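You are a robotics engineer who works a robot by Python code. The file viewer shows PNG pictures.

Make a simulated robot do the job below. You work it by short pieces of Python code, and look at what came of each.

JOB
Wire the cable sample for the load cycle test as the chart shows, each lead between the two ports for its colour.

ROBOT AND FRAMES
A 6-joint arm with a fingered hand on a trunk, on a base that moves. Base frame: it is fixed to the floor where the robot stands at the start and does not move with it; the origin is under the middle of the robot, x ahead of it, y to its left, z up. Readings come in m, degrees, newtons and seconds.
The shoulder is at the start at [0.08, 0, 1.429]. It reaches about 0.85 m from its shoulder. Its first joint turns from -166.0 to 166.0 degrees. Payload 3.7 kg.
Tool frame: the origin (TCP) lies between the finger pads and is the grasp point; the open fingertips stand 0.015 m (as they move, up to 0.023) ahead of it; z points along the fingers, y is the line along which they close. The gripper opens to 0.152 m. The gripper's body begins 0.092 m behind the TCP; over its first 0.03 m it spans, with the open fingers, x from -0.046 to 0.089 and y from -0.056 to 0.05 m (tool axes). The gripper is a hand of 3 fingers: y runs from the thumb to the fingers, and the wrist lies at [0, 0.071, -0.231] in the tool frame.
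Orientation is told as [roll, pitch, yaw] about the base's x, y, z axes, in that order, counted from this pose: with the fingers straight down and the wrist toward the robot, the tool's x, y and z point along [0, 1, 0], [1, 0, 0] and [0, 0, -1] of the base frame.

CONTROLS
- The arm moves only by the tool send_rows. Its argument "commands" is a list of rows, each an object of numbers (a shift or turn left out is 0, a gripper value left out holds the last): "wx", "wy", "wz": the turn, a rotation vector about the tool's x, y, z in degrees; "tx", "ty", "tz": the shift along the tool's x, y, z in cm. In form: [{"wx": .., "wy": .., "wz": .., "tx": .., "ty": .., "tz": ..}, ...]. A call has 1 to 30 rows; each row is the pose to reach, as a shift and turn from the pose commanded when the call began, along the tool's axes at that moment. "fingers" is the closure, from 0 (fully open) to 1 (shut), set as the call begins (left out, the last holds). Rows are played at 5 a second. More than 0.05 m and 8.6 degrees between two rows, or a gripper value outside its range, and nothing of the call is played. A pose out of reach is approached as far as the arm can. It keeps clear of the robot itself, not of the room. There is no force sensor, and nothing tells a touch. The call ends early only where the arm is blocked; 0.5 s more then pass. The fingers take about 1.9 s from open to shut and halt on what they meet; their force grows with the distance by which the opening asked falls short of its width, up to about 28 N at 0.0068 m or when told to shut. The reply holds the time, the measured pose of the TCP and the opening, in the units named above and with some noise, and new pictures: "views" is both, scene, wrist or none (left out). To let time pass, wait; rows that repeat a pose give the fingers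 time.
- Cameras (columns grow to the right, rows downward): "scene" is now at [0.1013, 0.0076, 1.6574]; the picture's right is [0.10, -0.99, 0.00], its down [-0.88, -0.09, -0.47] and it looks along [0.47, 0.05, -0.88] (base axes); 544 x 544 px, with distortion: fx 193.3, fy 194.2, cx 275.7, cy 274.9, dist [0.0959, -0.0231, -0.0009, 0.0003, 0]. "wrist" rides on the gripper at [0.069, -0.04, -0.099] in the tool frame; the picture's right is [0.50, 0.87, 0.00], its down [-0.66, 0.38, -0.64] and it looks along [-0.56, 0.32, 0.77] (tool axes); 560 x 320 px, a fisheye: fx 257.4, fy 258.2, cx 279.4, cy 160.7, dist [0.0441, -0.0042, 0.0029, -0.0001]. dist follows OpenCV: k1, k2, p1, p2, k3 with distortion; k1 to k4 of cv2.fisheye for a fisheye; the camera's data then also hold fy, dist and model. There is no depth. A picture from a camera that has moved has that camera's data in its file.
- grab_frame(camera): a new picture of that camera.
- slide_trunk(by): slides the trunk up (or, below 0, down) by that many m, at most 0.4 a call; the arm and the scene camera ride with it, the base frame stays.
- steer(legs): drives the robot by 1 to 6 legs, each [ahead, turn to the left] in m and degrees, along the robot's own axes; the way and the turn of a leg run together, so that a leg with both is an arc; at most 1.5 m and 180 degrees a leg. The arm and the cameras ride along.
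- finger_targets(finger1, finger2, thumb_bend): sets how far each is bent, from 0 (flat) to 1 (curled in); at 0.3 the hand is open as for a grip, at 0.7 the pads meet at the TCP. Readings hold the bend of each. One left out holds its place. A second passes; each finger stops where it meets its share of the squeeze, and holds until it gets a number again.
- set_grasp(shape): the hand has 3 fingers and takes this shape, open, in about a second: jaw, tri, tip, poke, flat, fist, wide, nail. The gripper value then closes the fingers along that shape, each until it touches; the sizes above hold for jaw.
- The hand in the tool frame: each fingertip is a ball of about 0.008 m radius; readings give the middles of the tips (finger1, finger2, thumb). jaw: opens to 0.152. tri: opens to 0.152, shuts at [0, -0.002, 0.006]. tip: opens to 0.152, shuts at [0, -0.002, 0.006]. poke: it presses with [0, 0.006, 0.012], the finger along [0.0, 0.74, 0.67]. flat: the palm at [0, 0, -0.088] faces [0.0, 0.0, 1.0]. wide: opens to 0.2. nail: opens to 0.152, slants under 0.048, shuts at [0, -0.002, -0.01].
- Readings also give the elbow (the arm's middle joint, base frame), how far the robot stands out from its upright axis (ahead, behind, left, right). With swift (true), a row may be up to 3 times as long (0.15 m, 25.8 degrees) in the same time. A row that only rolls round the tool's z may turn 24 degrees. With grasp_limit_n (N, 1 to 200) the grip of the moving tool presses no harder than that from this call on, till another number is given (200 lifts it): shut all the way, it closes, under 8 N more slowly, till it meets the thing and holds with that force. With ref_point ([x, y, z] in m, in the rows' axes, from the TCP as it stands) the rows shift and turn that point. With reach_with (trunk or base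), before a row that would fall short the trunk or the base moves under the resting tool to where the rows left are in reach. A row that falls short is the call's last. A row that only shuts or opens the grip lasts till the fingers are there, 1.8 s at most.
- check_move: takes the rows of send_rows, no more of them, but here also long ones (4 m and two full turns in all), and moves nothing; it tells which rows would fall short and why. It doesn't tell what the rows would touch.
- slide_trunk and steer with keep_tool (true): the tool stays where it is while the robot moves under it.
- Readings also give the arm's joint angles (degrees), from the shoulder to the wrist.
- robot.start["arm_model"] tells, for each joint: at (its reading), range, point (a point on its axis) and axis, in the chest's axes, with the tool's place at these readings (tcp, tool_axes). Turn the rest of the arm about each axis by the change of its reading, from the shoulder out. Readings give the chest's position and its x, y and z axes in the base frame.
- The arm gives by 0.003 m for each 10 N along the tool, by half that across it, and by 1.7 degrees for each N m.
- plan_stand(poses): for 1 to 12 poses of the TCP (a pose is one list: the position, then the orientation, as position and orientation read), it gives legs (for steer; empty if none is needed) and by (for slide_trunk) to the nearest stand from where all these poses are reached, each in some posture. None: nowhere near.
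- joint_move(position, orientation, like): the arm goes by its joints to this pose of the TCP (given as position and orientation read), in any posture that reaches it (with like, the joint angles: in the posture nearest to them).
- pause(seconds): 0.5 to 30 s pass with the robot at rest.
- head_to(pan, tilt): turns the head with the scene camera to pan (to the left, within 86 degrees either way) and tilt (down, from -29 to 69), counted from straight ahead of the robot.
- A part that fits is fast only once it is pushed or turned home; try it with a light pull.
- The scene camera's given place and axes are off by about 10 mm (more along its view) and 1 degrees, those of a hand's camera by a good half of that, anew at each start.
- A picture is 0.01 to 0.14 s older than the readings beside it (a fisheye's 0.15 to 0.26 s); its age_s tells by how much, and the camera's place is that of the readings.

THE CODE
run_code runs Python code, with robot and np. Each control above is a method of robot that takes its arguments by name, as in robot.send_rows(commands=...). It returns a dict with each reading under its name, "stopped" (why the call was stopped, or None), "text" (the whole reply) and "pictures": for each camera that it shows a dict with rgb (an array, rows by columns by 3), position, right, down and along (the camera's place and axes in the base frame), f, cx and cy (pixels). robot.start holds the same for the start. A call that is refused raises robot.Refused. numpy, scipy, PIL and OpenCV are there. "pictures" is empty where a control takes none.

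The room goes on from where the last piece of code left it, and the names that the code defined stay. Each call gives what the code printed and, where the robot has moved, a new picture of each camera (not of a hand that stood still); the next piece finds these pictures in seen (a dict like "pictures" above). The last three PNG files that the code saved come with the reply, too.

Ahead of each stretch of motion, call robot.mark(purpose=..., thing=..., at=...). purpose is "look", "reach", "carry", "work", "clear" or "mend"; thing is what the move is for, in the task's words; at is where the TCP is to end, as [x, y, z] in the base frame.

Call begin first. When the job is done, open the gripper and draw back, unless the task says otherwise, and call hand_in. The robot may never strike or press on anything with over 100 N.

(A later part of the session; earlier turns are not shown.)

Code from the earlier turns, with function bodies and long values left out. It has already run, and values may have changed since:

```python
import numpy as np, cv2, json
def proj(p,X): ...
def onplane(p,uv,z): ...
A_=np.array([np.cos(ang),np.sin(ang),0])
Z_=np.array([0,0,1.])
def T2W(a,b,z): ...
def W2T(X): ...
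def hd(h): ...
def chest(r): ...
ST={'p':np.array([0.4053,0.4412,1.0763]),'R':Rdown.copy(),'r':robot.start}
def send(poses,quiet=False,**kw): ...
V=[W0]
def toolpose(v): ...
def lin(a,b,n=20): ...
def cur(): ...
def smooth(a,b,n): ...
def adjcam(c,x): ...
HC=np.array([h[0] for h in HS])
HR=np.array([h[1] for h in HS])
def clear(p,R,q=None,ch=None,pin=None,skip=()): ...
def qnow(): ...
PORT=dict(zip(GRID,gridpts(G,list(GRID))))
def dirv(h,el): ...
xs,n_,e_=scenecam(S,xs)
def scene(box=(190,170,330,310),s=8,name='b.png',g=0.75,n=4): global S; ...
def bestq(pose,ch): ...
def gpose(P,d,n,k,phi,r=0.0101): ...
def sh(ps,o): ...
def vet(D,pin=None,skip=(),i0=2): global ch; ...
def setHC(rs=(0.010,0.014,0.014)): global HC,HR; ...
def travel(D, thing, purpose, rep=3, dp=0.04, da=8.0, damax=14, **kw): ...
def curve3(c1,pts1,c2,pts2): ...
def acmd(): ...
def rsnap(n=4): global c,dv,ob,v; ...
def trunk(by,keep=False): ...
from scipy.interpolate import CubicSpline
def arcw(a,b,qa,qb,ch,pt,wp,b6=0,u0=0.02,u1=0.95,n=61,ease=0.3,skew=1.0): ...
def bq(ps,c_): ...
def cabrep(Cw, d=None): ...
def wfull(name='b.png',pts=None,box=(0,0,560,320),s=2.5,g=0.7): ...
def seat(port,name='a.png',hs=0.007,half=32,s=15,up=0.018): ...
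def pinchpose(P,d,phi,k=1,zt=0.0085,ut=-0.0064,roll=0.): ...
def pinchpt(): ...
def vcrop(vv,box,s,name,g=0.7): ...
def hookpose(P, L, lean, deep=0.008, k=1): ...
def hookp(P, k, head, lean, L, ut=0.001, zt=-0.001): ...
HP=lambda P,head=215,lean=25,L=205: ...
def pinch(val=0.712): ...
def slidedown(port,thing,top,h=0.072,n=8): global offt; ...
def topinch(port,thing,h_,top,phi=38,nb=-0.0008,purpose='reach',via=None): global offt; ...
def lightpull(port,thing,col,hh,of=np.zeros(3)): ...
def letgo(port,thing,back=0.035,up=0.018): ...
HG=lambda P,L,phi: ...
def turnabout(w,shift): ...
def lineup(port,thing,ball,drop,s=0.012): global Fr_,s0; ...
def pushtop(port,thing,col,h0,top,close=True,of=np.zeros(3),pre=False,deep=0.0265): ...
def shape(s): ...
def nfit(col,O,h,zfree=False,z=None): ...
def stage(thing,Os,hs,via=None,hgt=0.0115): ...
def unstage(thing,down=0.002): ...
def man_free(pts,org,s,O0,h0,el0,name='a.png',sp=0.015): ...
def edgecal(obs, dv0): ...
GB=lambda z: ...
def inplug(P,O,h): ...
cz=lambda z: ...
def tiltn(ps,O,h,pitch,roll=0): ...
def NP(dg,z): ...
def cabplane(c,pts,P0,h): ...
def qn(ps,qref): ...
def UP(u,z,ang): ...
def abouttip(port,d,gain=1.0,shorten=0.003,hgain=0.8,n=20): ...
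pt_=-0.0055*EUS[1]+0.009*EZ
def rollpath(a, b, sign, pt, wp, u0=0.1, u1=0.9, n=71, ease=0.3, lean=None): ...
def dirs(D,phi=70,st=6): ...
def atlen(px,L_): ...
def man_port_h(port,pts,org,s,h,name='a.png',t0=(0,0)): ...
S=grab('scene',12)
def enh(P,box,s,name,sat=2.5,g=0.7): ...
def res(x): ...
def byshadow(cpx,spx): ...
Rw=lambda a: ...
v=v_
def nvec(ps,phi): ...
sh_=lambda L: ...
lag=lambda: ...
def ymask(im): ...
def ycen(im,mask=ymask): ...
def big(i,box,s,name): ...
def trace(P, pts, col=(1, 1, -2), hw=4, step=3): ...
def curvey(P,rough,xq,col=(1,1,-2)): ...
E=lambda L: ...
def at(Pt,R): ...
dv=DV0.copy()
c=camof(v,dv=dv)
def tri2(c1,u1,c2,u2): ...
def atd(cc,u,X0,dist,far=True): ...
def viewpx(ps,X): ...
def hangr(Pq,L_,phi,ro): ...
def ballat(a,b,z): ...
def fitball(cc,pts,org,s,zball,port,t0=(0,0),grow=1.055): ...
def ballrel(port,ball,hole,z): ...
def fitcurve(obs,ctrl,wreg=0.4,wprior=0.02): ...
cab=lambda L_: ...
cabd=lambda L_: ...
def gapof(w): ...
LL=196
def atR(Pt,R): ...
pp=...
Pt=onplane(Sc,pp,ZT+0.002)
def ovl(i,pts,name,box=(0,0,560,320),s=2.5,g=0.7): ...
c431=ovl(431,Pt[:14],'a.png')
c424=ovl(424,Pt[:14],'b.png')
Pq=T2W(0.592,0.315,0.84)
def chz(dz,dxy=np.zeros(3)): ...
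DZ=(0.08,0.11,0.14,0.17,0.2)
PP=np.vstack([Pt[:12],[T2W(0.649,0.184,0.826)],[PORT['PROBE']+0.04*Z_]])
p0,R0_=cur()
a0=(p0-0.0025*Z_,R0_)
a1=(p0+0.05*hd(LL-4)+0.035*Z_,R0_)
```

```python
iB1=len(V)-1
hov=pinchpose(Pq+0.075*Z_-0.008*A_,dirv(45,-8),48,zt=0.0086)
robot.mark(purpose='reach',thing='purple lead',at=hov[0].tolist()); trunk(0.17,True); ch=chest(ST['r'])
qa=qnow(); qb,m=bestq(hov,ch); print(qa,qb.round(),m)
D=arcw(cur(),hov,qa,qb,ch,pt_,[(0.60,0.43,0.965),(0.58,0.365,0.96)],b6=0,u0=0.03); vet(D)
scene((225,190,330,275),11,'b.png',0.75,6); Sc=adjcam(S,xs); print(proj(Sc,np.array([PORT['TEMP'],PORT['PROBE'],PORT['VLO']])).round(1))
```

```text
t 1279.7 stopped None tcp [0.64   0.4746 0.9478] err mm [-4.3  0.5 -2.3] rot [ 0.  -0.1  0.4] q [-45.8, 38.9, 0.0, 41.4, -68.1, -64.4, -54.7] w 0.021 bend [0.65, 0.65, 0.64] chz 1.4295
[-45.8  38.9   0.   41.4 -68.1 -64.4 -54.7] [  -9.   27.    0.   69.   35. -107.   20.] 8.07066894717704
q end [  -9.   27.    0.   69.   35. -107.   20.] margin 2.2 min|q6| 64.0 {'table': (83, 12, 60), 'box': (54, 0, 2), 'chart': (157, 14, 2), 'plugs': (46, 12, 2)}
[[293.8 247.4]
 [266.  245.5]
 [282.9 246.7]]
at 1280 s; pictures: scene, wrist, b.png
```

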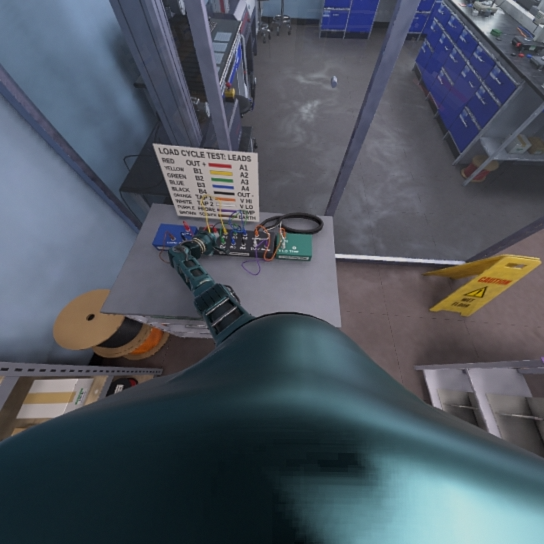

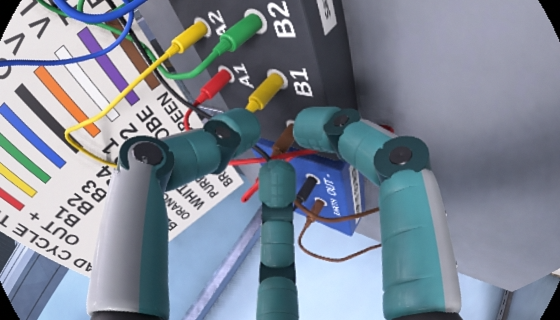

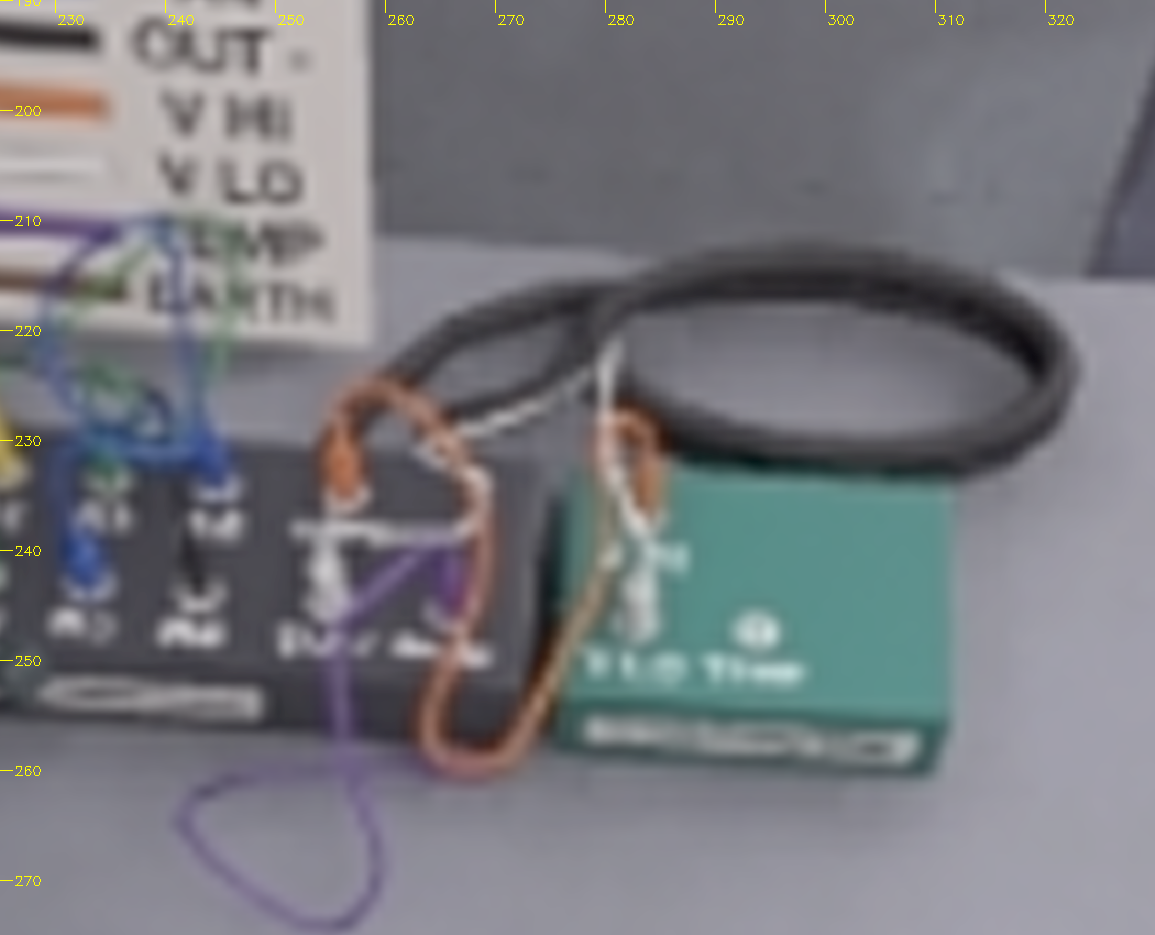

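```python
for z in (0.822,0.84,0.86,0.88):
    print(z,W2T(onplane(Sc,np.array([(255,274.3),(241.3,264.5)]),z)).round(3).tolist())
for b6 in (0,8,14):
    D=arcw(cur(),hov,qa,qb,ch,pt_,[(0.60,0.43,0.96),(0.58,0.365,0.95)],b6=b6,u0=0.03); m_,c_=vet(D)
    if m_>6: break
if m_>5 and c_>20:
    travel(D,'purple lead','reach'); rsnap(4); wfull('a.png',Pt[:13]); scene((225,215,330,300),11,'b.png',0.75,6); Sc=adjcam(S,xs)
```

```text
0.822 [[0.56, 0.264, 0.822], [0.608, 0.34, 0.822]]
0.84 [[0.551, 0.261, 0.84], [0.598, 0.336, 0.84]]
0.86 [[0.54, 0.258, 0.86], [0.587, 0.331, 0.86]]
0.88 [[0.53, 0.256, 0.88], [0.576, 0.326, 0.88]]
q end [  -9.   27.    0.   69.   35. -107.   20.] margin 4.1 min|q6| 64.0 {'table': (83, 12, 60), 'box': (53, 0, 2), 'chart': (157, 14, 2), 'plugs': (46, 12, 2)}
q end [  -9.   27.    0.   69.   35. -107.   20.] margin 7.3 min|q6| 64.0 {'table': (83, 12, 60), 'box': (53, 0, 2), 'chart': (157, 14, 2), 'plugs': (46, 12, 2)}
t 1284.7 stopped None tcp [0.5813 0.3155 0.9258] err mm [-3.   0.2  0.1] rot [ 0.1 -0.   0.2] q [-9.2, 26.5, 0.0, 70.1, 34.7, -107.1, 20.3] w 0.021 bend [0.65, 0.65, 0.64] chz 1.4294
rings {'B2': 15, 'B3': 25, 'B4': 12, 'TAP2': 22, 'PROBE': 25, 'VLO': 12, 'TEMP': 15, 'A2': 24, 'A3': 15, 'A4': 19, 'VHI': 15} dv [ 2.1 -0.3  1.7] [-0.01 -0.04  0.09] med 0.14 actual-cmd [-1.4 -1.6  0.3]
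at 1285 s; pictures: scene, wrist, a.png, b.png
```

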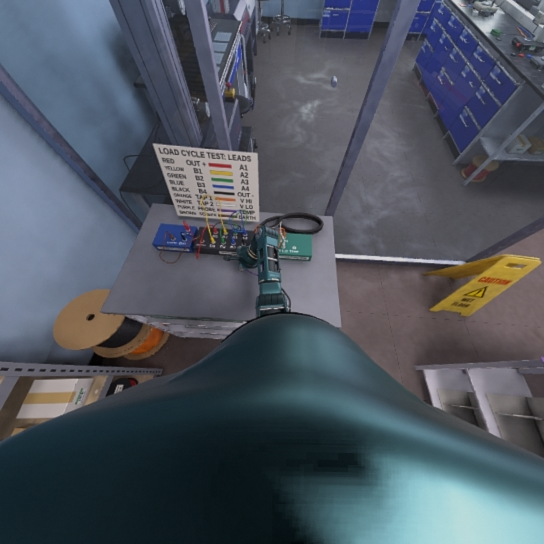

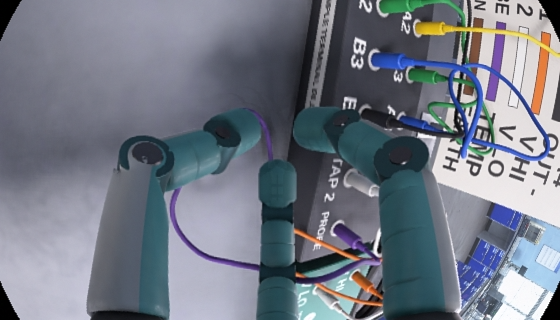

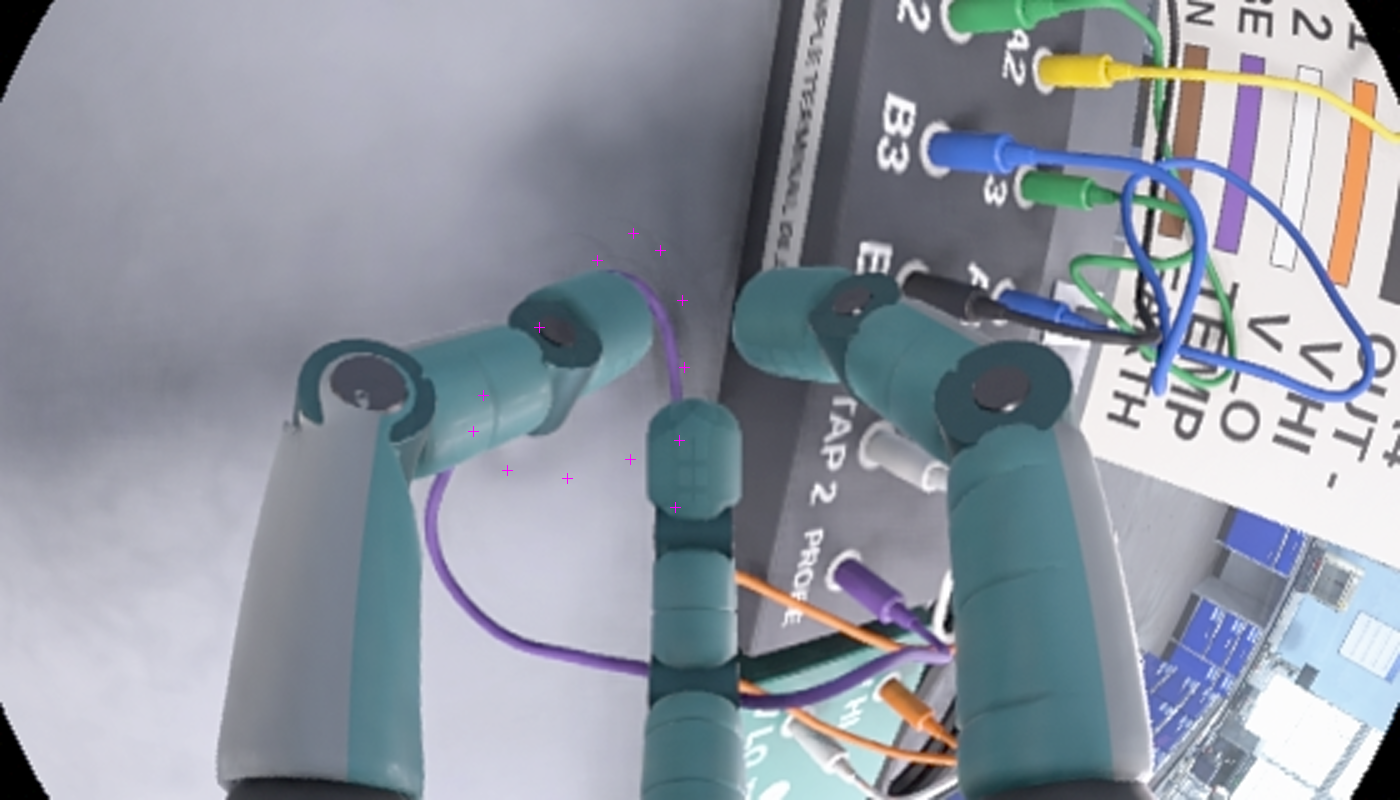

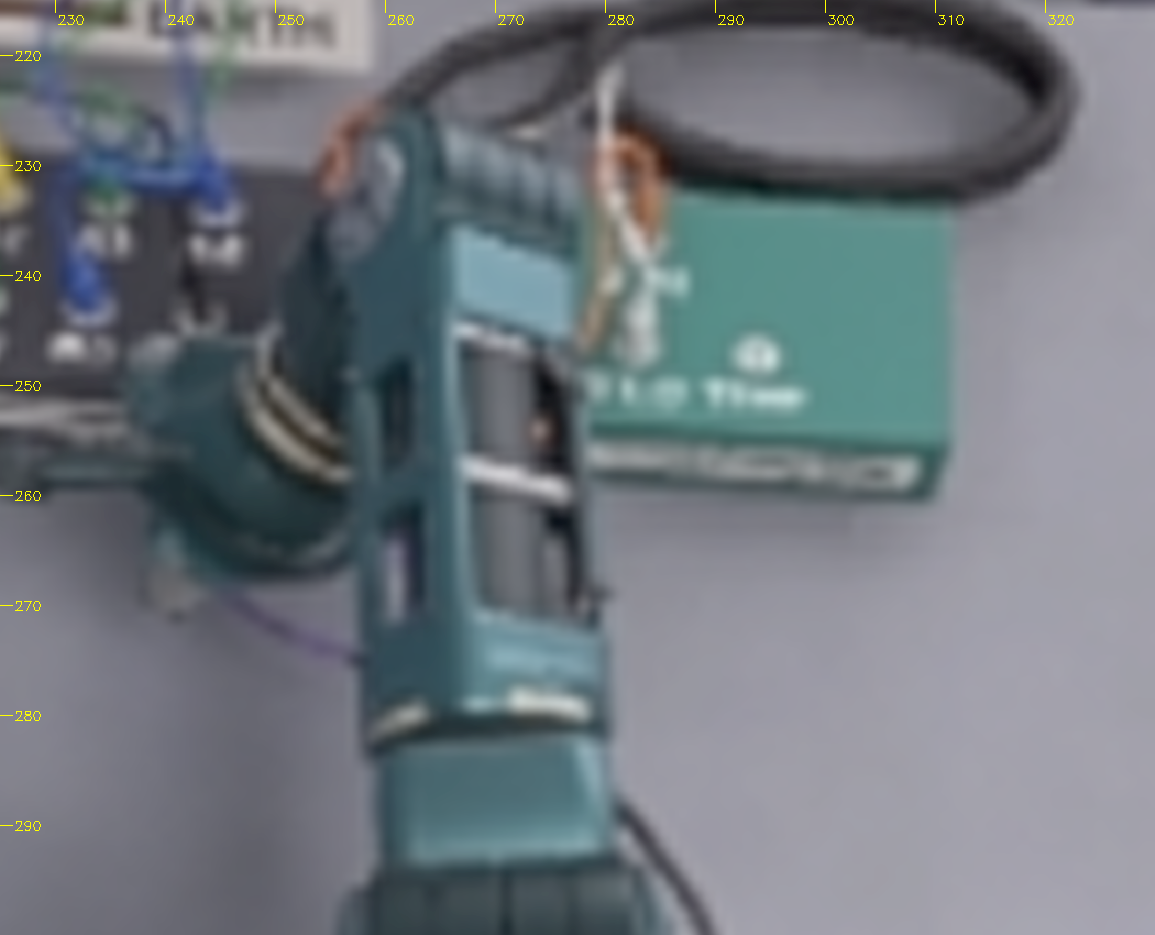

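```python
sp=np.array([(263.2,259.8),(255.9,260),(248.6,260.3),(243.6,261.8),(241.4,264.5),(244.5,268),(249.5,271.8),(255,274.3),(258.8,271.4),(259.1,266.4),(256.8,260),(255.5,251.8),(256.4,246.4),(264.1,239.8)])
pc=(1,-2,1)
w1=trace(v,[(247,108.5),(258,115),(266,132),(270.5,156)],col=pc,hw=3,step=8); w2=trace(v,[(177,192),(172,208),(182,237),(212,260),(255,268)],col=pc,hw=4,step=12); w3=trace(v,[(300,280),(336,274),(368,262)],col=pc,hw=4,step=12)
print(curve3(c,w1,Sc,sp[:6]).round(3)); print(curve3(c,w2,Sc,sp[5:11]).round(3)); print(curve3(c,w3,Sc,sp[9:]).round(3))
p,R=toolpose(v); setHC((0.018,0.018,0.018)); print(W2T(p+dv[:3]+HC[:18]@R.T).round(3))
wfull('a.png',None,(150,80,400,300),4.5,0.8)
```

```text
[[0.595 0.329 0.853 0.055]
 [0.602 0.326 0.852 0.058]
 [0.605 0.323 0.856 0.031]
 [0.611 0.317 0.851 0.031]
 [0.618 0.31  0.847 0.026]
 [0.619 0.304 0.849 0.031]
 [0.625 0.296 0.843 0.001]]
[[0.548 0.262 0.846 0.01 ]
 [0.544 0.257 0.856 0.03 ]
 [0.542 0.253 0.866 0.072]
 [0.543 0.248 0.873 0.085]
 [0.547 0.241 0.877 0.124]
 [0.551 0.239 0.886 0.09 ]
 [0.556 0.239 0.895 0.039]
 [0.561 0.239 0.901 0.025]
 [0.567 0.242 0.909 0.044]
 [0.571 0.245 0.916 0.027]
 [0.575 0.249 0.924 0.099]]
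[[0.595 0.254 0.948 0.159]
 [0.599 0.256 0.953 0.046]
 [0.606 0.257 0.955 0.064]
 [0.615 0.257 0.955 0.012]
 [0.623 0.257 0.955 0.074]
 [0.634 0.257 0.954 0.041]]
[[0.599 0.329 0.93 ]
 [0.6   0.331 0.941]
 [0.602 0.333 0.952]
 [0.6   0.331 0.969]
 [0.598 0.329 0.985]
 [0.583 0.314 1.008]
 [0.593 0.299 0.913]
 [0.592 0.289 0.917]
 [0.592 0.278 0.921]
 [0.588 0.265 0.932]
 [0.585 0.253 0.943]
 [0.571 0.246 0.97 ]
 [0.568 0.324 0.912]
 [0.558 0.323 0.917]
 [0.547 0.323 0.921]
 [0.534 0.319 0.932]
 [0.522 0.315 0.942]
 [0.515 0.301 0.97 ]]
at 1285 s; pictures: a.png
```

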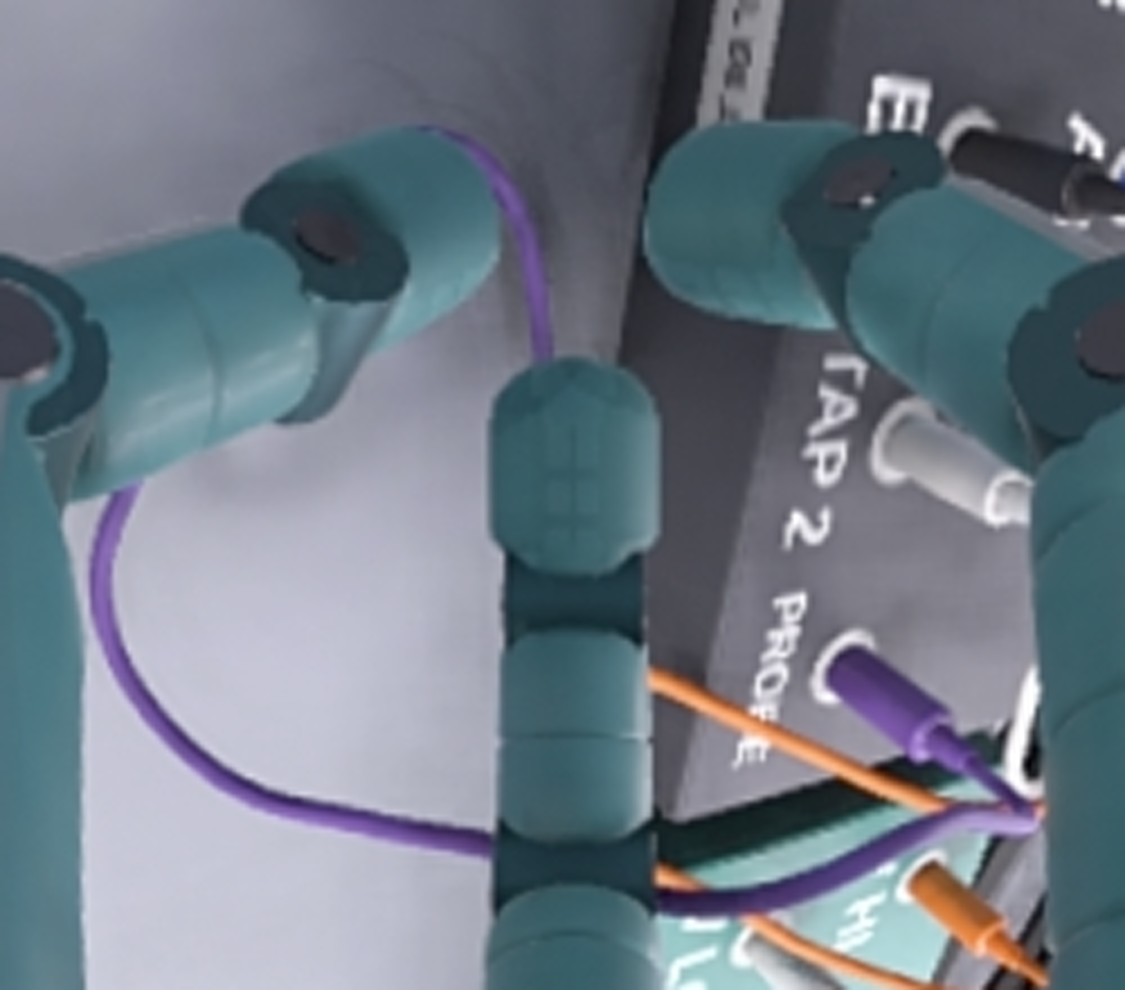

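```python
Sc0=dict(Sc); Sc0['position']=Sc['position']-0.1697*Z_
print(proj(Sc0,np.array([PORT['TEMP'],PORT['PROBE']])).round(1))
q424=np.array([(728,5),(717,50),(735,120),(780,185),(850,255),(960,292),(1080,262),(1190,243),(1250,170),(1320,20)])/2.5
q424=trace(V[424],q424,col=pc,hw=5,step=18)
print(np.c_[q424.round(),curve3(c424,q424,Sc0,pp).round(3)])
q431=np.array([(700,5),(655,60),(648,130),(680,215),(725,285)])/2.5
q431=trace(V[431],q431,col=pc,hw=5,step=18)
print(np.c_[q431.round(),curve3(c431,q431,Sc0,pp).round(3)])
```

```text
[[298.  223.7]
 [264.9 221.5]]
[[291.      2.      0.631   0.304   0.723   0.009]
 [287.     19.      0.619   0.319   0.771   0.014]
 [290.     37.      0.608   0.323   0.799   0.02 ]
 [297.     54.      0.599   0.323   0.817   0.052]
 [307.     69.      0.598   0.325   0.856   0.003]
 [319.     82.      0.582   0.314   0.839   0.024]
 [332.     95.      0.575   0.308   0.846   0.064]
 [347.    106.      0.566   0.299   0.848   0.024]
 [363.    113.      0.557   0.286   0.847   0.008]
 [381.    117.      0.581   0.299   0.895   0.025]
 [399.    117.      0.581   0.29    0.898   0.025]
 [416.    110.      0.583   0.281   0.899   0.037]
 [434.    105.      0.565   0.241   0.867   0.042]
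 [452.    104.      0.584   0.258   0.901   0.053]
 [470.    102.      0.584   0.246   0.902   0.011]
 [486.     94.      0.597   0.255   0.919   0.081]
 [498.     78.      0.608   0.26    0.927   0.188]
 [507.     60.      0.617   0.26    0.93    0.152]
 [515.     41.      0.626   0.263   0.934   0.178]
 [521.     24.      0.633   0.263   0.936   0.086]
 [529.     12.      0.637   0.261   0.937   0.136]]
[[280.      2.      0.646   0.307   0.812   0.002]
 [268.     16.      0.639   0.317   0.818   0.04 ]
 [261.     32.      0.63    0.287   0.716   0.063]
 [260.     49.      0.617   0.302   0.748   0.005]
 [263.     67.      0.608   0.312   0.783   0.026]
 [270.     84.      0.601   0.317   0.804   0.071]
 [280.     99.      0.595   0.318   0.82    0.059]
 [291.    113.      0.589   0.317   0.829   0.009]]
at 1285 s; pictures: none, as the robot has not moved
```

```python
iH1=len(V)-1; cH1=c
LP=np.vstack([W2T(onplane(Sc,sp[[i]],z)) for i,z in enumerate((0.826,0.83,0.838,0.843,0.845,0.845,0.845,0.848,0.87,0.90,0.93,0.945,0.955,0.94))]); print(LP.round(3)); LPw=np.array([T2W(*x) for x in LP])
def dens2(P,n=200):
    L=np.r_[0,np.cumsum(np.linalg.norm(np.diff(P,axis=0),axis=1))]; return CubicSpline(L,P)(np.linspace(0,L[-1],n))
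arch=dens2(LPw[7:])
def archc(ps,arch=None):
    C=ps[0]+HC@ps[1].T; dd=np.linalg.norm(C[:,None]-arch[None],axis=2).min(1)-HR; return round(dd.min()*1000),int(dd.argmin())
print('now',archc(cur(),arch))
for P_,h_ in (((0.596,0.335,0.845),0),((0.590,0.333,0.845),25),((0.582,0.326,0.845),42)):
  for ph in (56,68):
    for ro in (0,-15):
        ps=pinchpose(T2W(*P_),dirv(h_,-3),ph,zt=0.0086,roll=ro); hv=(ps[0]+0.05*Z_,ps[1]); cl=clear(*ps); print(P_,h_,ph,ro,'lean',W2T(-ps[1][:,2]).round(2),bq(ps,ch),bq(hv,ch),cl['table'],cl['box'],cl['plugs'],archc(ps,arch),archc(hv,arch))
```

```text
[[0.644 0.232 0.826]
 [0.637 0.269 0.83 ]
 [0.627 0.304 0.838]
 [0.613 0.326 0.843]
 [0.596 0.334 0.845]
 [0.578 0.316 0.845]
 [0.559 0.289 0.845]
 [0.547 0.26  0.848]
 [0.552 0.241 0.87 ]
 [0.562 0.239 0.9  ]
 [0.577 0.25  0.93 ]
 [0.61  0.259 0.945]
 [0.632 0.257 0.955]
 [0.683 0.228 0.94 ]]
now (-6, 10)
(0.596, 0.335, 0.845) 0 56 0 lean [-0.52 -0.    0.86] (46, [63, -69, 63]) (36, [76, -79, 69]) (13, 6) (15, 2) (56, 2) (30, 10) (35, 10)
(0.596, 0.335, 0.845) 0 56 -15 lean [-0.52  0.21  0.83] (45, [57, -70, 72]) (34, [70, -81, 75]) (9, 12) (15, 2) (57, 2) (43, 9) (42, 10)
(0.596, 0.335, 0.845) 0 68 0 lean [-0.33 -0.    0.95] (39, [48, -76, 64]) (29, [63, -86, 71]) (14, 6) (7, 2) (45, 4) (37, 10) (31, 10)
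(0.596, 0.335, 0.845) 0 68 -15 lean [-0.33  0.24  0.91] (35, [37, -72, 73]) (29, [55, -86, 78]) (10, 12) (7, 2) (47, 4) (48, 9) (41, 10)
(0.59, 0.333, 0.845) 25 56 0 lean [-0.47 -0.22  0.86] (32, [56, -83, 35]) (22, [70, -93, 42]) (13, 6) (23, 2) (65, 2) (23, 18) (16, 10)
(0.59, 0.333, 0.845) 25 56 -15 lean [-0.56 -0.02  0.83] (34, [62, -81, 43]) (23, [74, -92, 47]) (9, 12) (27, 2) (71, 2) (36, 10) (23, 10)
(0.59, 0.333, 0.845) 25 68 0 lean [-0.3  -0.14  0.95] (29, [35, -86, 39]) (17, [55, -98, 47]) (14, 6) (17, 2) (56, 4) (24, 18) (15, 10)
(0.59, 0.333, 0.845) 25 68 -15 lean [-0.4   0.08  0.91] (31, [44, -84, 49]) (18, [60, -97, 53]) (10, 12) (20, 2) (64, 2) (38, 11) (26, 10)
(0.582, 0.326, 0.845) 42 56 0 lean [-0.38 -0.34  0.86] (23, [49, -92, 17]) (12, [64, -103, 24]) (13, 6) (36, 2) (78, 2) (7, 18) (6, 10)
(0.582, 0.326, 0.845) 42 56 -15 lean [-0.53 -0.19  0.83] (27, [63, -88, 24]) (16, [75, -99, 28]) (9, 12) (42, 2) (85, 2) (19, 11) (10, 10)
(0.582, 0.326, 0.845) 42 68 0 lean [-0.24 -0.22  0.95] (20, [22, -88, 20]) (9, [49, -106, 30]) (14, 6) (31, 2) (70, 4) (12, 18) (6, 10)
(0.582, 0.326, 0.845) 42 68 -15 lean [-0.4  -0.04  0.91] (23, [48, -92, 32]) (11, [63, -104, 35]) (10, 12) (36, 2) (80, 2) (25, 11) (15, 10)
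at 1285 s; pictures: none, as the robot has not moved
```

```python
hv=pinchpose(T2W(0.586,0.355,0.897),dirv(22,-3),58,zt=0.0086,roll=-8); D=lin(cur(),hv,20); vet(D); print([archc(x,arch)[0] for x in D[::3]]); print(viewpx(hv,LPw)[0].round().astype(int).tolist())
robot.mark(purpose='reach',thing='purple lead',at=hv[0].tolist()); send(smooth(cur(),hv,7)+[hv]*3); rsnap(4); iH2=len(V)-1; cH2=c; wfull('a.png',LPw); scene((225,215,330,300),11,'b.png',0.75,6)
```

```text
q end [-22.  26.   0.  71.  26. -91.  52.] margin 8.1 min|q6| 91.0 {'table': (63, 12, 19), 'box': (47, 0, 19), 'chart': (202, 2, 18), 'plugs': (73, 2, 19)}
[-6, -2, 5, 13, 22, 31, 40]
[[300, 198], [294, 177], [286, 155], [271, 141], [250, 141], [233, 170], [219, 205], [216, 236], [237, 264], [263, 286], [298, 301], [349, 288], [381, 281], [404, 253]]
t 1286.9 stopped None tcp [0.5833 0.3573 0.9038] err mm [-3.4  0.4 -3.7] rot [ 0.3 -0.3  0.6] q [-22.4, 24.8, 0.0, 71.6, 25.9, -90.8, 51.3] w 0.021 bend [0.65, 0.65, 0.64] chz 1.4294
rings {'B3': 26, 'B4': 24, 'PROBE': 24, 'VLO': 12, 'TEMP': 36, 'A3': 16, 'A4': 27} dv [ 0.3 -1.3  1.2] [ 0.06 -0.05  0.14] med 0.2 actual-cmd [-2.3 -1.2 -0.7]
at 1287 s; pictures: scene, wrist, a.png, b.png
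```

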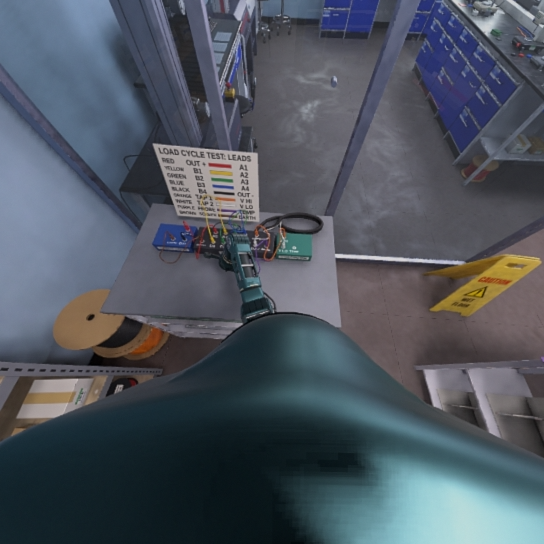

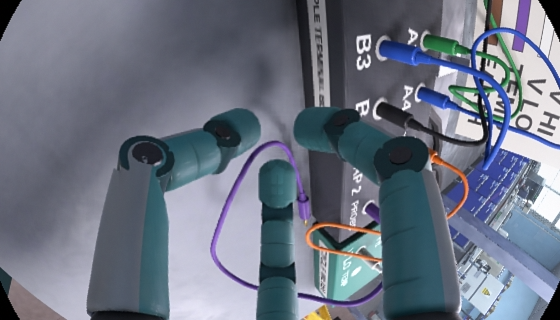

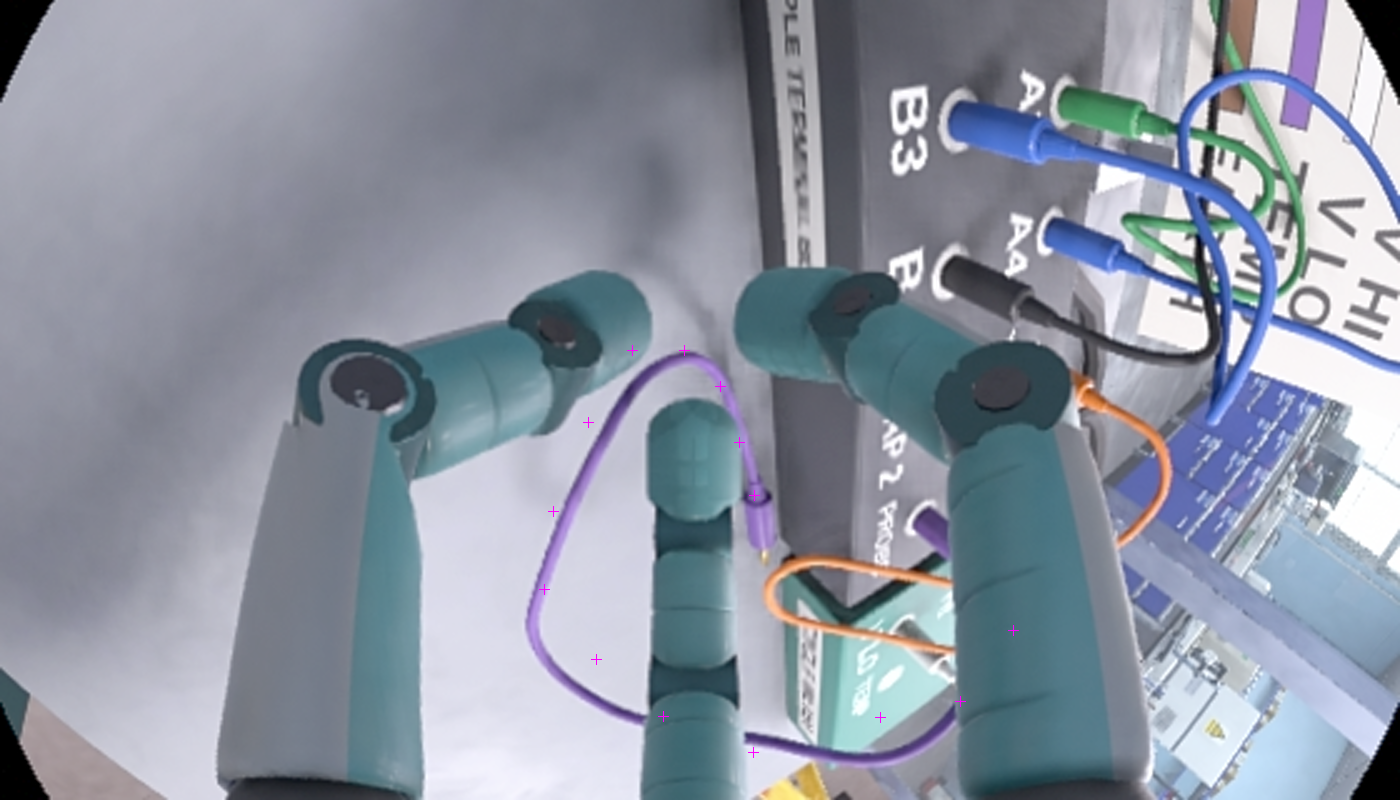

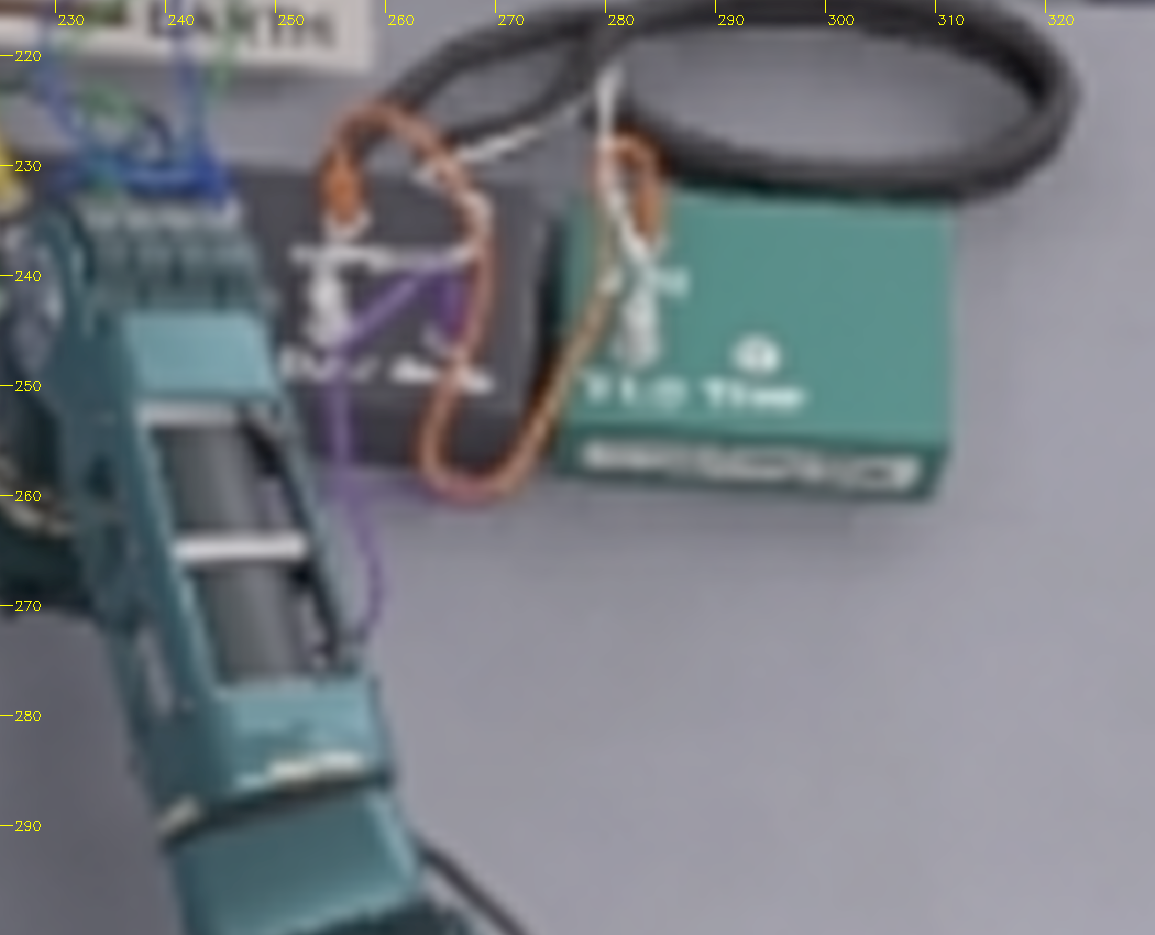

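```python
wq=trace(v,np.array([(754,480),(742,430),(722,378),(690,356),(650,375),(615,420),(575,500),(545,570),(532,625),(560,680),(630,718)])/2.5,col=pc,hw=4,step=6)
wq2=trace(v,np.array([(752,738),(850,760),(910,750),(945,718)])/2.5,col=pc,hw=4,step=8)
print(curve3(c,wq[::2],Sc,sp[:11]).round(3))
ctrl=LP.copy(); ctrl=np.vstack([ctrl[:3],(0.618,0.320,0.84),(0.607,0.333,0.84),(0.596,0.334,0.84),ctrl[5:]])
CU=fitcurve([(c,np.vstack([wq,wq2])),(Sc,sp,2),(Sc0,pp,2.5)],ctrl,wreg=0.15); CT=W2T(CU); Lc=np.r_[0,np.cumsum(np.linalg.norm(np.diff(CU,axis=0),axis=1))]
for i in range(0,120,4): t=W2T(CU[max(i-1,0)]-CU[i+1]); print(round(Lc[i],3),CT[i].round(4),round(np.degrees(np.arctan2(t[1],t[0]))),round(np.degrees(np.arcsin(t[2]/np.linalg.norm(t)))))
wfull('a.png',CU[::3],(190,110,400,320),4.5,0.8)
```

```text
[[0.648 0.234 0.82  0.124]
 [0.648 0.249 0.817 0.004]
 [0.647 0.265 0.815 0.004]
 [0.635 0.291 0.828 0.012]
 [0.626 0.309 0.836 0.005]
 [0.654 0.262 0.755 0.019]
 [0.6   0.328 0.851 0.063]
 [0.589 0.33  0.858 0.007]
 [0.583 0.326 0.861 0.003]
 [0.577 0.32  0.862 0.049]
 [0.571 0.315 0.864 0.023]
 [0.565 0.308 0.864 0.02 ]
 [0.565 0.26  0.821 0.011]
 [0.553 0.291 0.863 0.004]
 [0.548 0.262 0.845 0.092]
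 [0.541 0.261 0.854 0.55 ]
 [0.537 0.259 0.863 0.434]
 [0.538 0.287 0.896 0.025]
 [0.541 0.302 0.916 0.012]
 [0.546 0.239 0.884 0.003]
 [0.551 0.239 0.893 0.009]]
rms 0.27
0.0 [0.4636 0.5088 0.8207] -53 -5
0.019 [0.4525 0.5235 0.8223] -53 -5
0.031 [0.4449 0.5333 0.8236] -51 -8
0.041 [0.4384 0.5407 0.8253] -46 -13
0.052 [0.4308 0.5479 0.8281] -41 -17
0.067 [0.4197 0.5571 0.8328] -39 -18
0.088 [0.4034 0.5689 0.8396] -29 -19
0.109 [0.3851 0.5732 0.8465] 4 -22
0.126 [0.3703 0.5706 0.8548] 16 -37
0.14 [0.3613 0.5627 0.8616] 62 -15
0.157 [0.3562 0.5472 0.8636] 77 -3
0.173 [0.3533 0.5309 0.864 ] 82 -1
0.188 [0.3515 0.5156 0.8639] 85 1
0.203 [0.3504 0.5009 0.8634] 87 2
0.217 [0.3506 0.4872 0.8636] 97 -7
0.229 [0.3541 0.4764 0.867 ] 122 -28
0.241 [0.361  0.4696 0.8742] 149 -43
0.253 [0.3687 0.4671 0.8832] 177 -52
0.265 [0.3757 0.4687 0.8928] -151 -53
0.279 [0.3821 0.4743 0.9032] -131 -48
0.295 [0.3884 0.4829 0.9147] -123 -47
0.311 [0.3943 0.4924 0.9272] -122 -50
0.328 [0.3999 0.5007 0.9401] -127 -54
0.342 [0.4063 0.5075 0.9515] -140 -44
0.355 [0.4156 0.5134 0.9582] -153 -14
0.37 [0.4291 0.5191 0.9582] -161 9
0.388 [0.4453 0.5239 0.9537] -167 18
0.406 [0.4621 0.5268 0.9476] -174 20
0.422 [0.4775 0.5272 0.9424] 175 15
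0.435 [0.4897 0.5242 0.9411] 153 -8
at 1287 s; pictures: a.png
```

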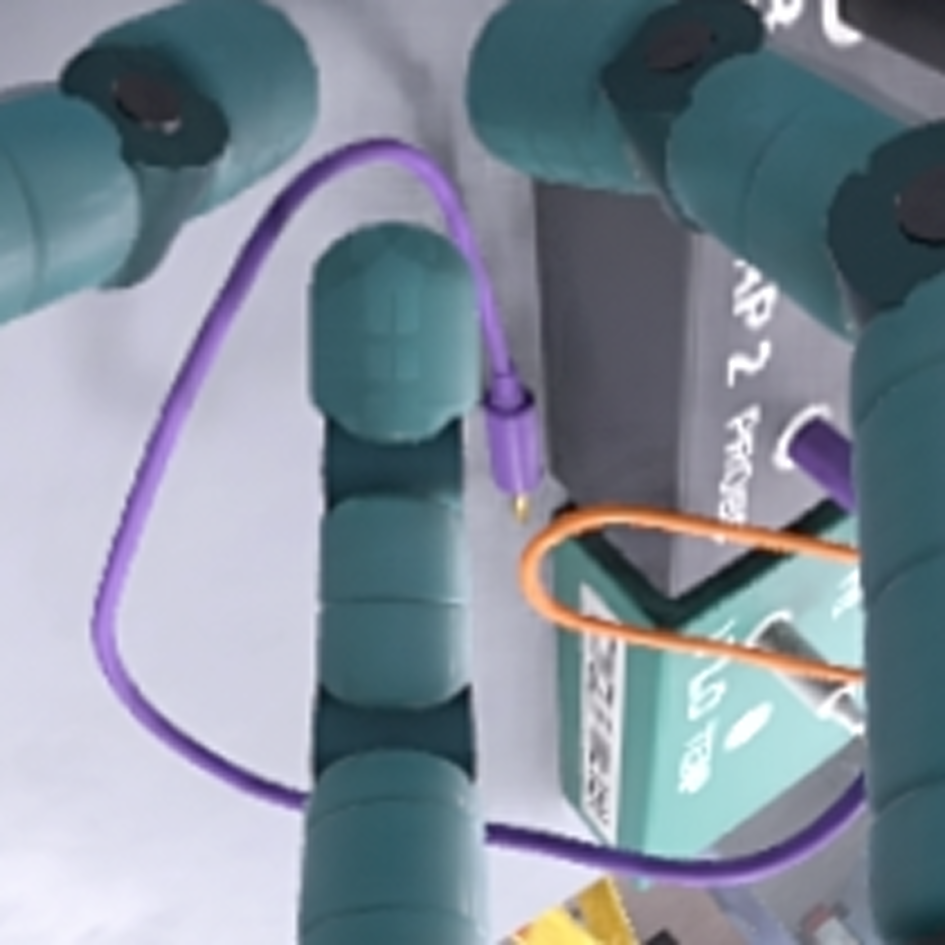

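```python
CT=CU.copy(); CW=np.array([T2W(*x) for x in CT])
for i in range(12,60,2): t=CT[i-1]-CT[i+1]; print(i,round(Lc[i],3),CT[i].round(4),round(np.degrees(np.arctan2(t[1],t[0]))),round(np.degrees(np.arcsin(t[2]/np.linalg.norm(t)))))
arch=CW[58:]
wfull('a.png',CW[::3],(190,110,400,320),4.5,0.8)
for i in (24,26,28,30,32,34,36):
    t=CW[i-2]-CW[i+2]; t/=np.linalg.norm(t)
    for ph,ro in ((56,0),(64,0),(72,0)):
        ps=pinchpose(CW[i],t,ph,zt=0.0086,roll=ro); cl=clear(*ps); print(i,round(Lc[i],3),ph,'lean',W2T(-ps[1][:,2]).round(2),bq(ps,ch),cl['table'],cl['box'],cl['plugs'],archc(ps,arch))
```

```text
12 0.041 [0.641  0.2716 0.8253] -74 -13
14 0.046 [0.6395 0.2763 0.8265] -71 -15
16 0.052 [0.6376 0.2815 0.8281] -69 -17
18 0.059 [0.6352 0.2875 0.8302] -68 -18
20 0.067 [0.6321 0.2949 0.8328] -67 -18
22 0.077 [0.6282 0.3037 0.836 ] -65 -18
24 0.088 [0.6233 0.313  0.8396] -57 -19
26 0.099 [0.6169 0.3206 0.8431] -41 -20
28 0.109 [0.6091 0.3253 0.8465] -24 -22
30 0.118 [0.6014 0.3281 0.8502] -18 -29
32 0.126 [0.5949 0.33   0.8548] -12 -37
34 0.133 [0.5891 0.33   0.8589] 14 -30
36 0.14 [0.5832 0.3272 0.8616] 34 -15
38 0.148 [0.5772 0.3221 0.863 ] 44 -7
40 0.157 [0.5714 0.3159 0.8636] 49 -3
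42 0.165 [0.5661 0.3093 0.8639] 52 -1
44 0.173 [0.5612 0.3029 0.864 ] 54 -1
46 0.181 [0.5567 0.2965 0.864 ] 55 0
48 0.188 [0.5525 0.2902 0.8639] 57 1
50 0.196 [0.5484 0.284  0.8637] 57 2
52 0.203 [0.5445 0.2777 0.8634] 59 2
54 0.21 [0.5411 0.2716 0.8632] 63 -1
56 0.217 [0.5383 0.2656 0.8636] 69 -7
58 0.223 [0.5366 0.2599 0.8648] 80 -16
24 0.088 56 lean [-0.14  0.21  0.97] (38, [40, -47, 121]) (9, 6) (-5, 2) (24, 19) (24, 18)
24 0.088 64 lean [-0.06  0.1   0.99] (31, [33, -48, 114]) (9, 6) (-8, 3) (23, 19) (10, 18)
24 0.088 72 lean [ 0.01 -0.02  1.  ] None (9, 0) (-10, 3) (25, 19) (-3, 18)
26 0.099 56 lean [-0.18  0.16  0.97] (40, [42, -55, 103]) (13, 6) (-6, 2) (32, 4) (26, 18)
26 0.099 64 lean [-0.07  0.07  1.  ] (25, [27, -55, 96]) (13, 6) (-9, 2) (25, 19) (15, 18)
26 0.099 72 lean [ 0.03 -0.03  1.  ] None (12, 0) (-10, 3) (17, 19) (5, 18)
28 0.109 56 lean [-0.18  0.09  0.98] (37, [39, -64, 87]) (16, 6) (-5, 2) (37, 4) (25, 18)
28 0.109 64 lean [-0.06  0.03  1.  ] None (17, 6) (-8, 2) (30, 4) (17, 18)
28 0.109 72 lean [ 0.07 -0.03  1.  ] None (15, 0) (-10, 3) (23, 4) (10, 18)
30 0.118 56 lean [-0.09  0.03  1.  ] None (20, 6) (-1, 2) (36, 4) (22, 18)
30 0.118 64 lean [ 0.05 -0.02  1.  ] None (19, 0) (-5, 3) (28, 19) (16, 18)
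30 0.118 72 lean [ 0.18 -0.06  0.98] None (16, 0) (-10, 3) (17, 19) (12, 18)
32 0.126 56 lean [ 0.02 -0.    1.  ] None (25, 0) (2, 2) (31, 4) (21, 18)
32 0.126 64 lean [ 0.16 -0.02  0.99] None (21, 0) (-6, 3) (26, 4) (18, 18)
32 0.126 72 lean [ 0.29 -0.05  0.96] None (17, 0) (-10, 3) (12, 19) (17, 18)
34 0.133 56 lean [-0.07 -0.02  1.  ] None (29, 6) (10, 2) (39, 4) (23, 11)
34 0.133 64 lean [0.06 0.01 1.  ] None (28, 0) (6, 3) (33, 4) (23, 11)
34 0.133 72 lean [0.2  0.05 0.98] None (24, 0) (-2, 3) (28, 4) (25, 11)
36 0.14 56 lean [-0.26 -0.17  0.95] (20, [40, -95, 34]) (31, 6) (29, 2) (66, 4) (12, 11)
36 0.14 64 lean [-0.15 -0.1   0.98] None (31, 6) (25, 2) (59, 4) (14, 11)
36 0.14 72 lean [-0.03 -0.02  1.  ] None (32, 6) (21, 2) (54, 4) (17, 11)
at 1287 s; pictures: a.png
```

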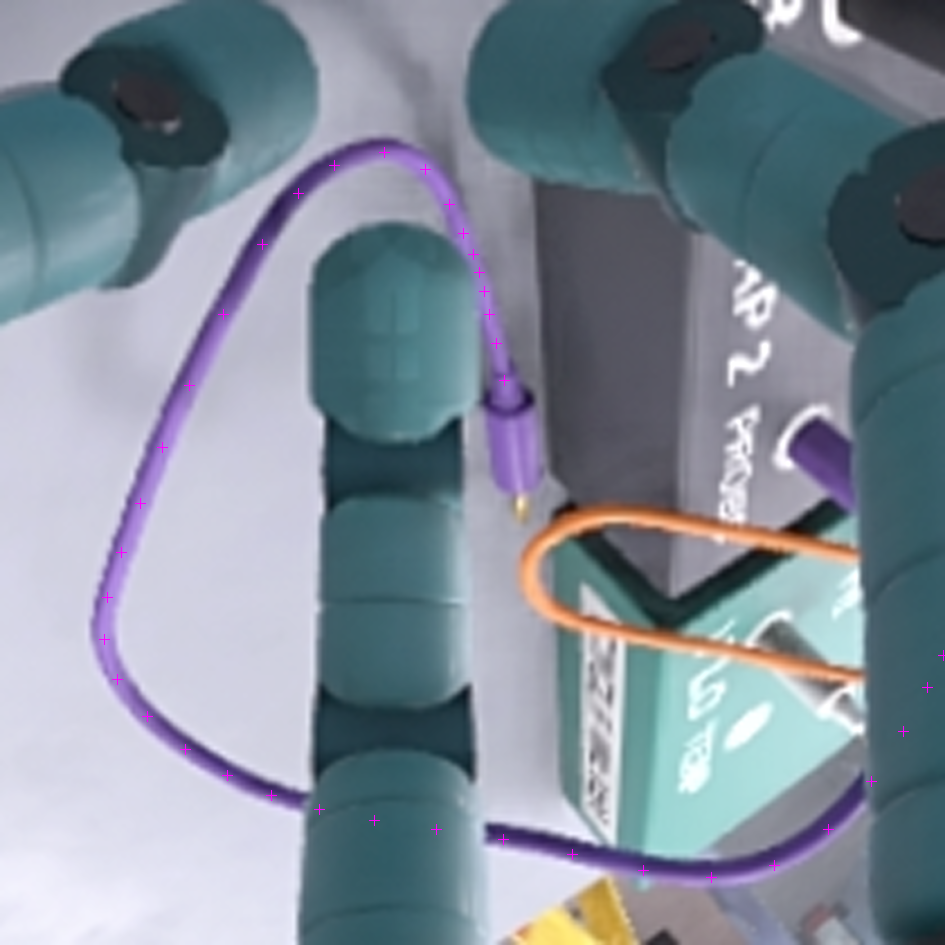

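```python
Pc=T2W(0.594,0.330,0.8555)
for ph in (46,50):
    ps=pinchpose(Pc,dirv(-2,-26),ph,zt=0.0086,roll=-4); cl=clear(*ps); print(ph,'lean',W2T(-ps[1][:,2]).round(2),bq(ps,ch),cl,archc(ps,arch))
ps=pinchpose(Pc,dirv(-2,-26),48,zt=0.0086,roll=-4); nn=nvec(ps) if False else None
up=dirv(-2,64); hv=sh((ps[0]+0.024*Z_-0.002*A_,ps[1]),acmd()); D=lin(cur(),hv,12); m_,c_=vet(D); print([archc(x,CW)[0] for x in D[::2]])
if m_>5:
    robot.mark(purpose='reach',thing='purple lead',at=hv[0].tolist()); send(smooth(cur(),hv,6)+[hv]*3); rsnap(4); iH3=len(V)-1; cH3=c; wfull('a.png',CW[::3],(170,70,400,300),4.2,0.8); cabrep(CW)
```

```text
46 lean [-0.31  0.06  0.95] (36, [50, -79, 69]) {'table': (24, 12), 'box': (11, 2), 'chart': (179, 4), 'plugs': (47, 4)} (37, 10)
50 lean [-0.24  0.06  0.97] (36, [42, -79, 68]) {'table': (24, 12), 'box': (8, 2), 'chart': (174, 4), 'plugs': (42, 4)} (36, 10)
q end [-19.  34.   0.  54.  31. -85.  72.] margin 23.8 min|q6| 85.0 {'table': (48, 12, 11), 'box': (24, 0, 11), 'chart': (176, 4, 11), 'plugs': (49, 3, 11)}
[28, 24, 21, 18, 15, 14]
t 1288.8 stopped None tcp [0.5942 0.3319 0.887 ] err mm [-3.9  0.1 -3.2] rot [ 0.1 -0.1  0.1] q [-19.0, 33.3, 0.0, 55.1, 30.9, -84.8, 71.8] w 0.021 bend [0.65, 0.65, 0.64] chz 1.4294
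rings {'B4': 26, 'TAP2': 26, 'PROBE': 13, 'VLO': 6, 'A4': 12, 'TAP1': 18, 'VHI': 15} dv [1.7 0.1 2.9] [-0.14  0.08  0.02] med 0.15 actual-cmd [-1.1  0.2 -0.6]
cable from pair middle: side 3.1 above -21.1 | tip heights over table [69.1 62.7 60.8] dist [np.float64(40.5), np.float64(23.9), np.float64(27.9)]
at 1289 s; pictures: scene, wrist, a.png
```

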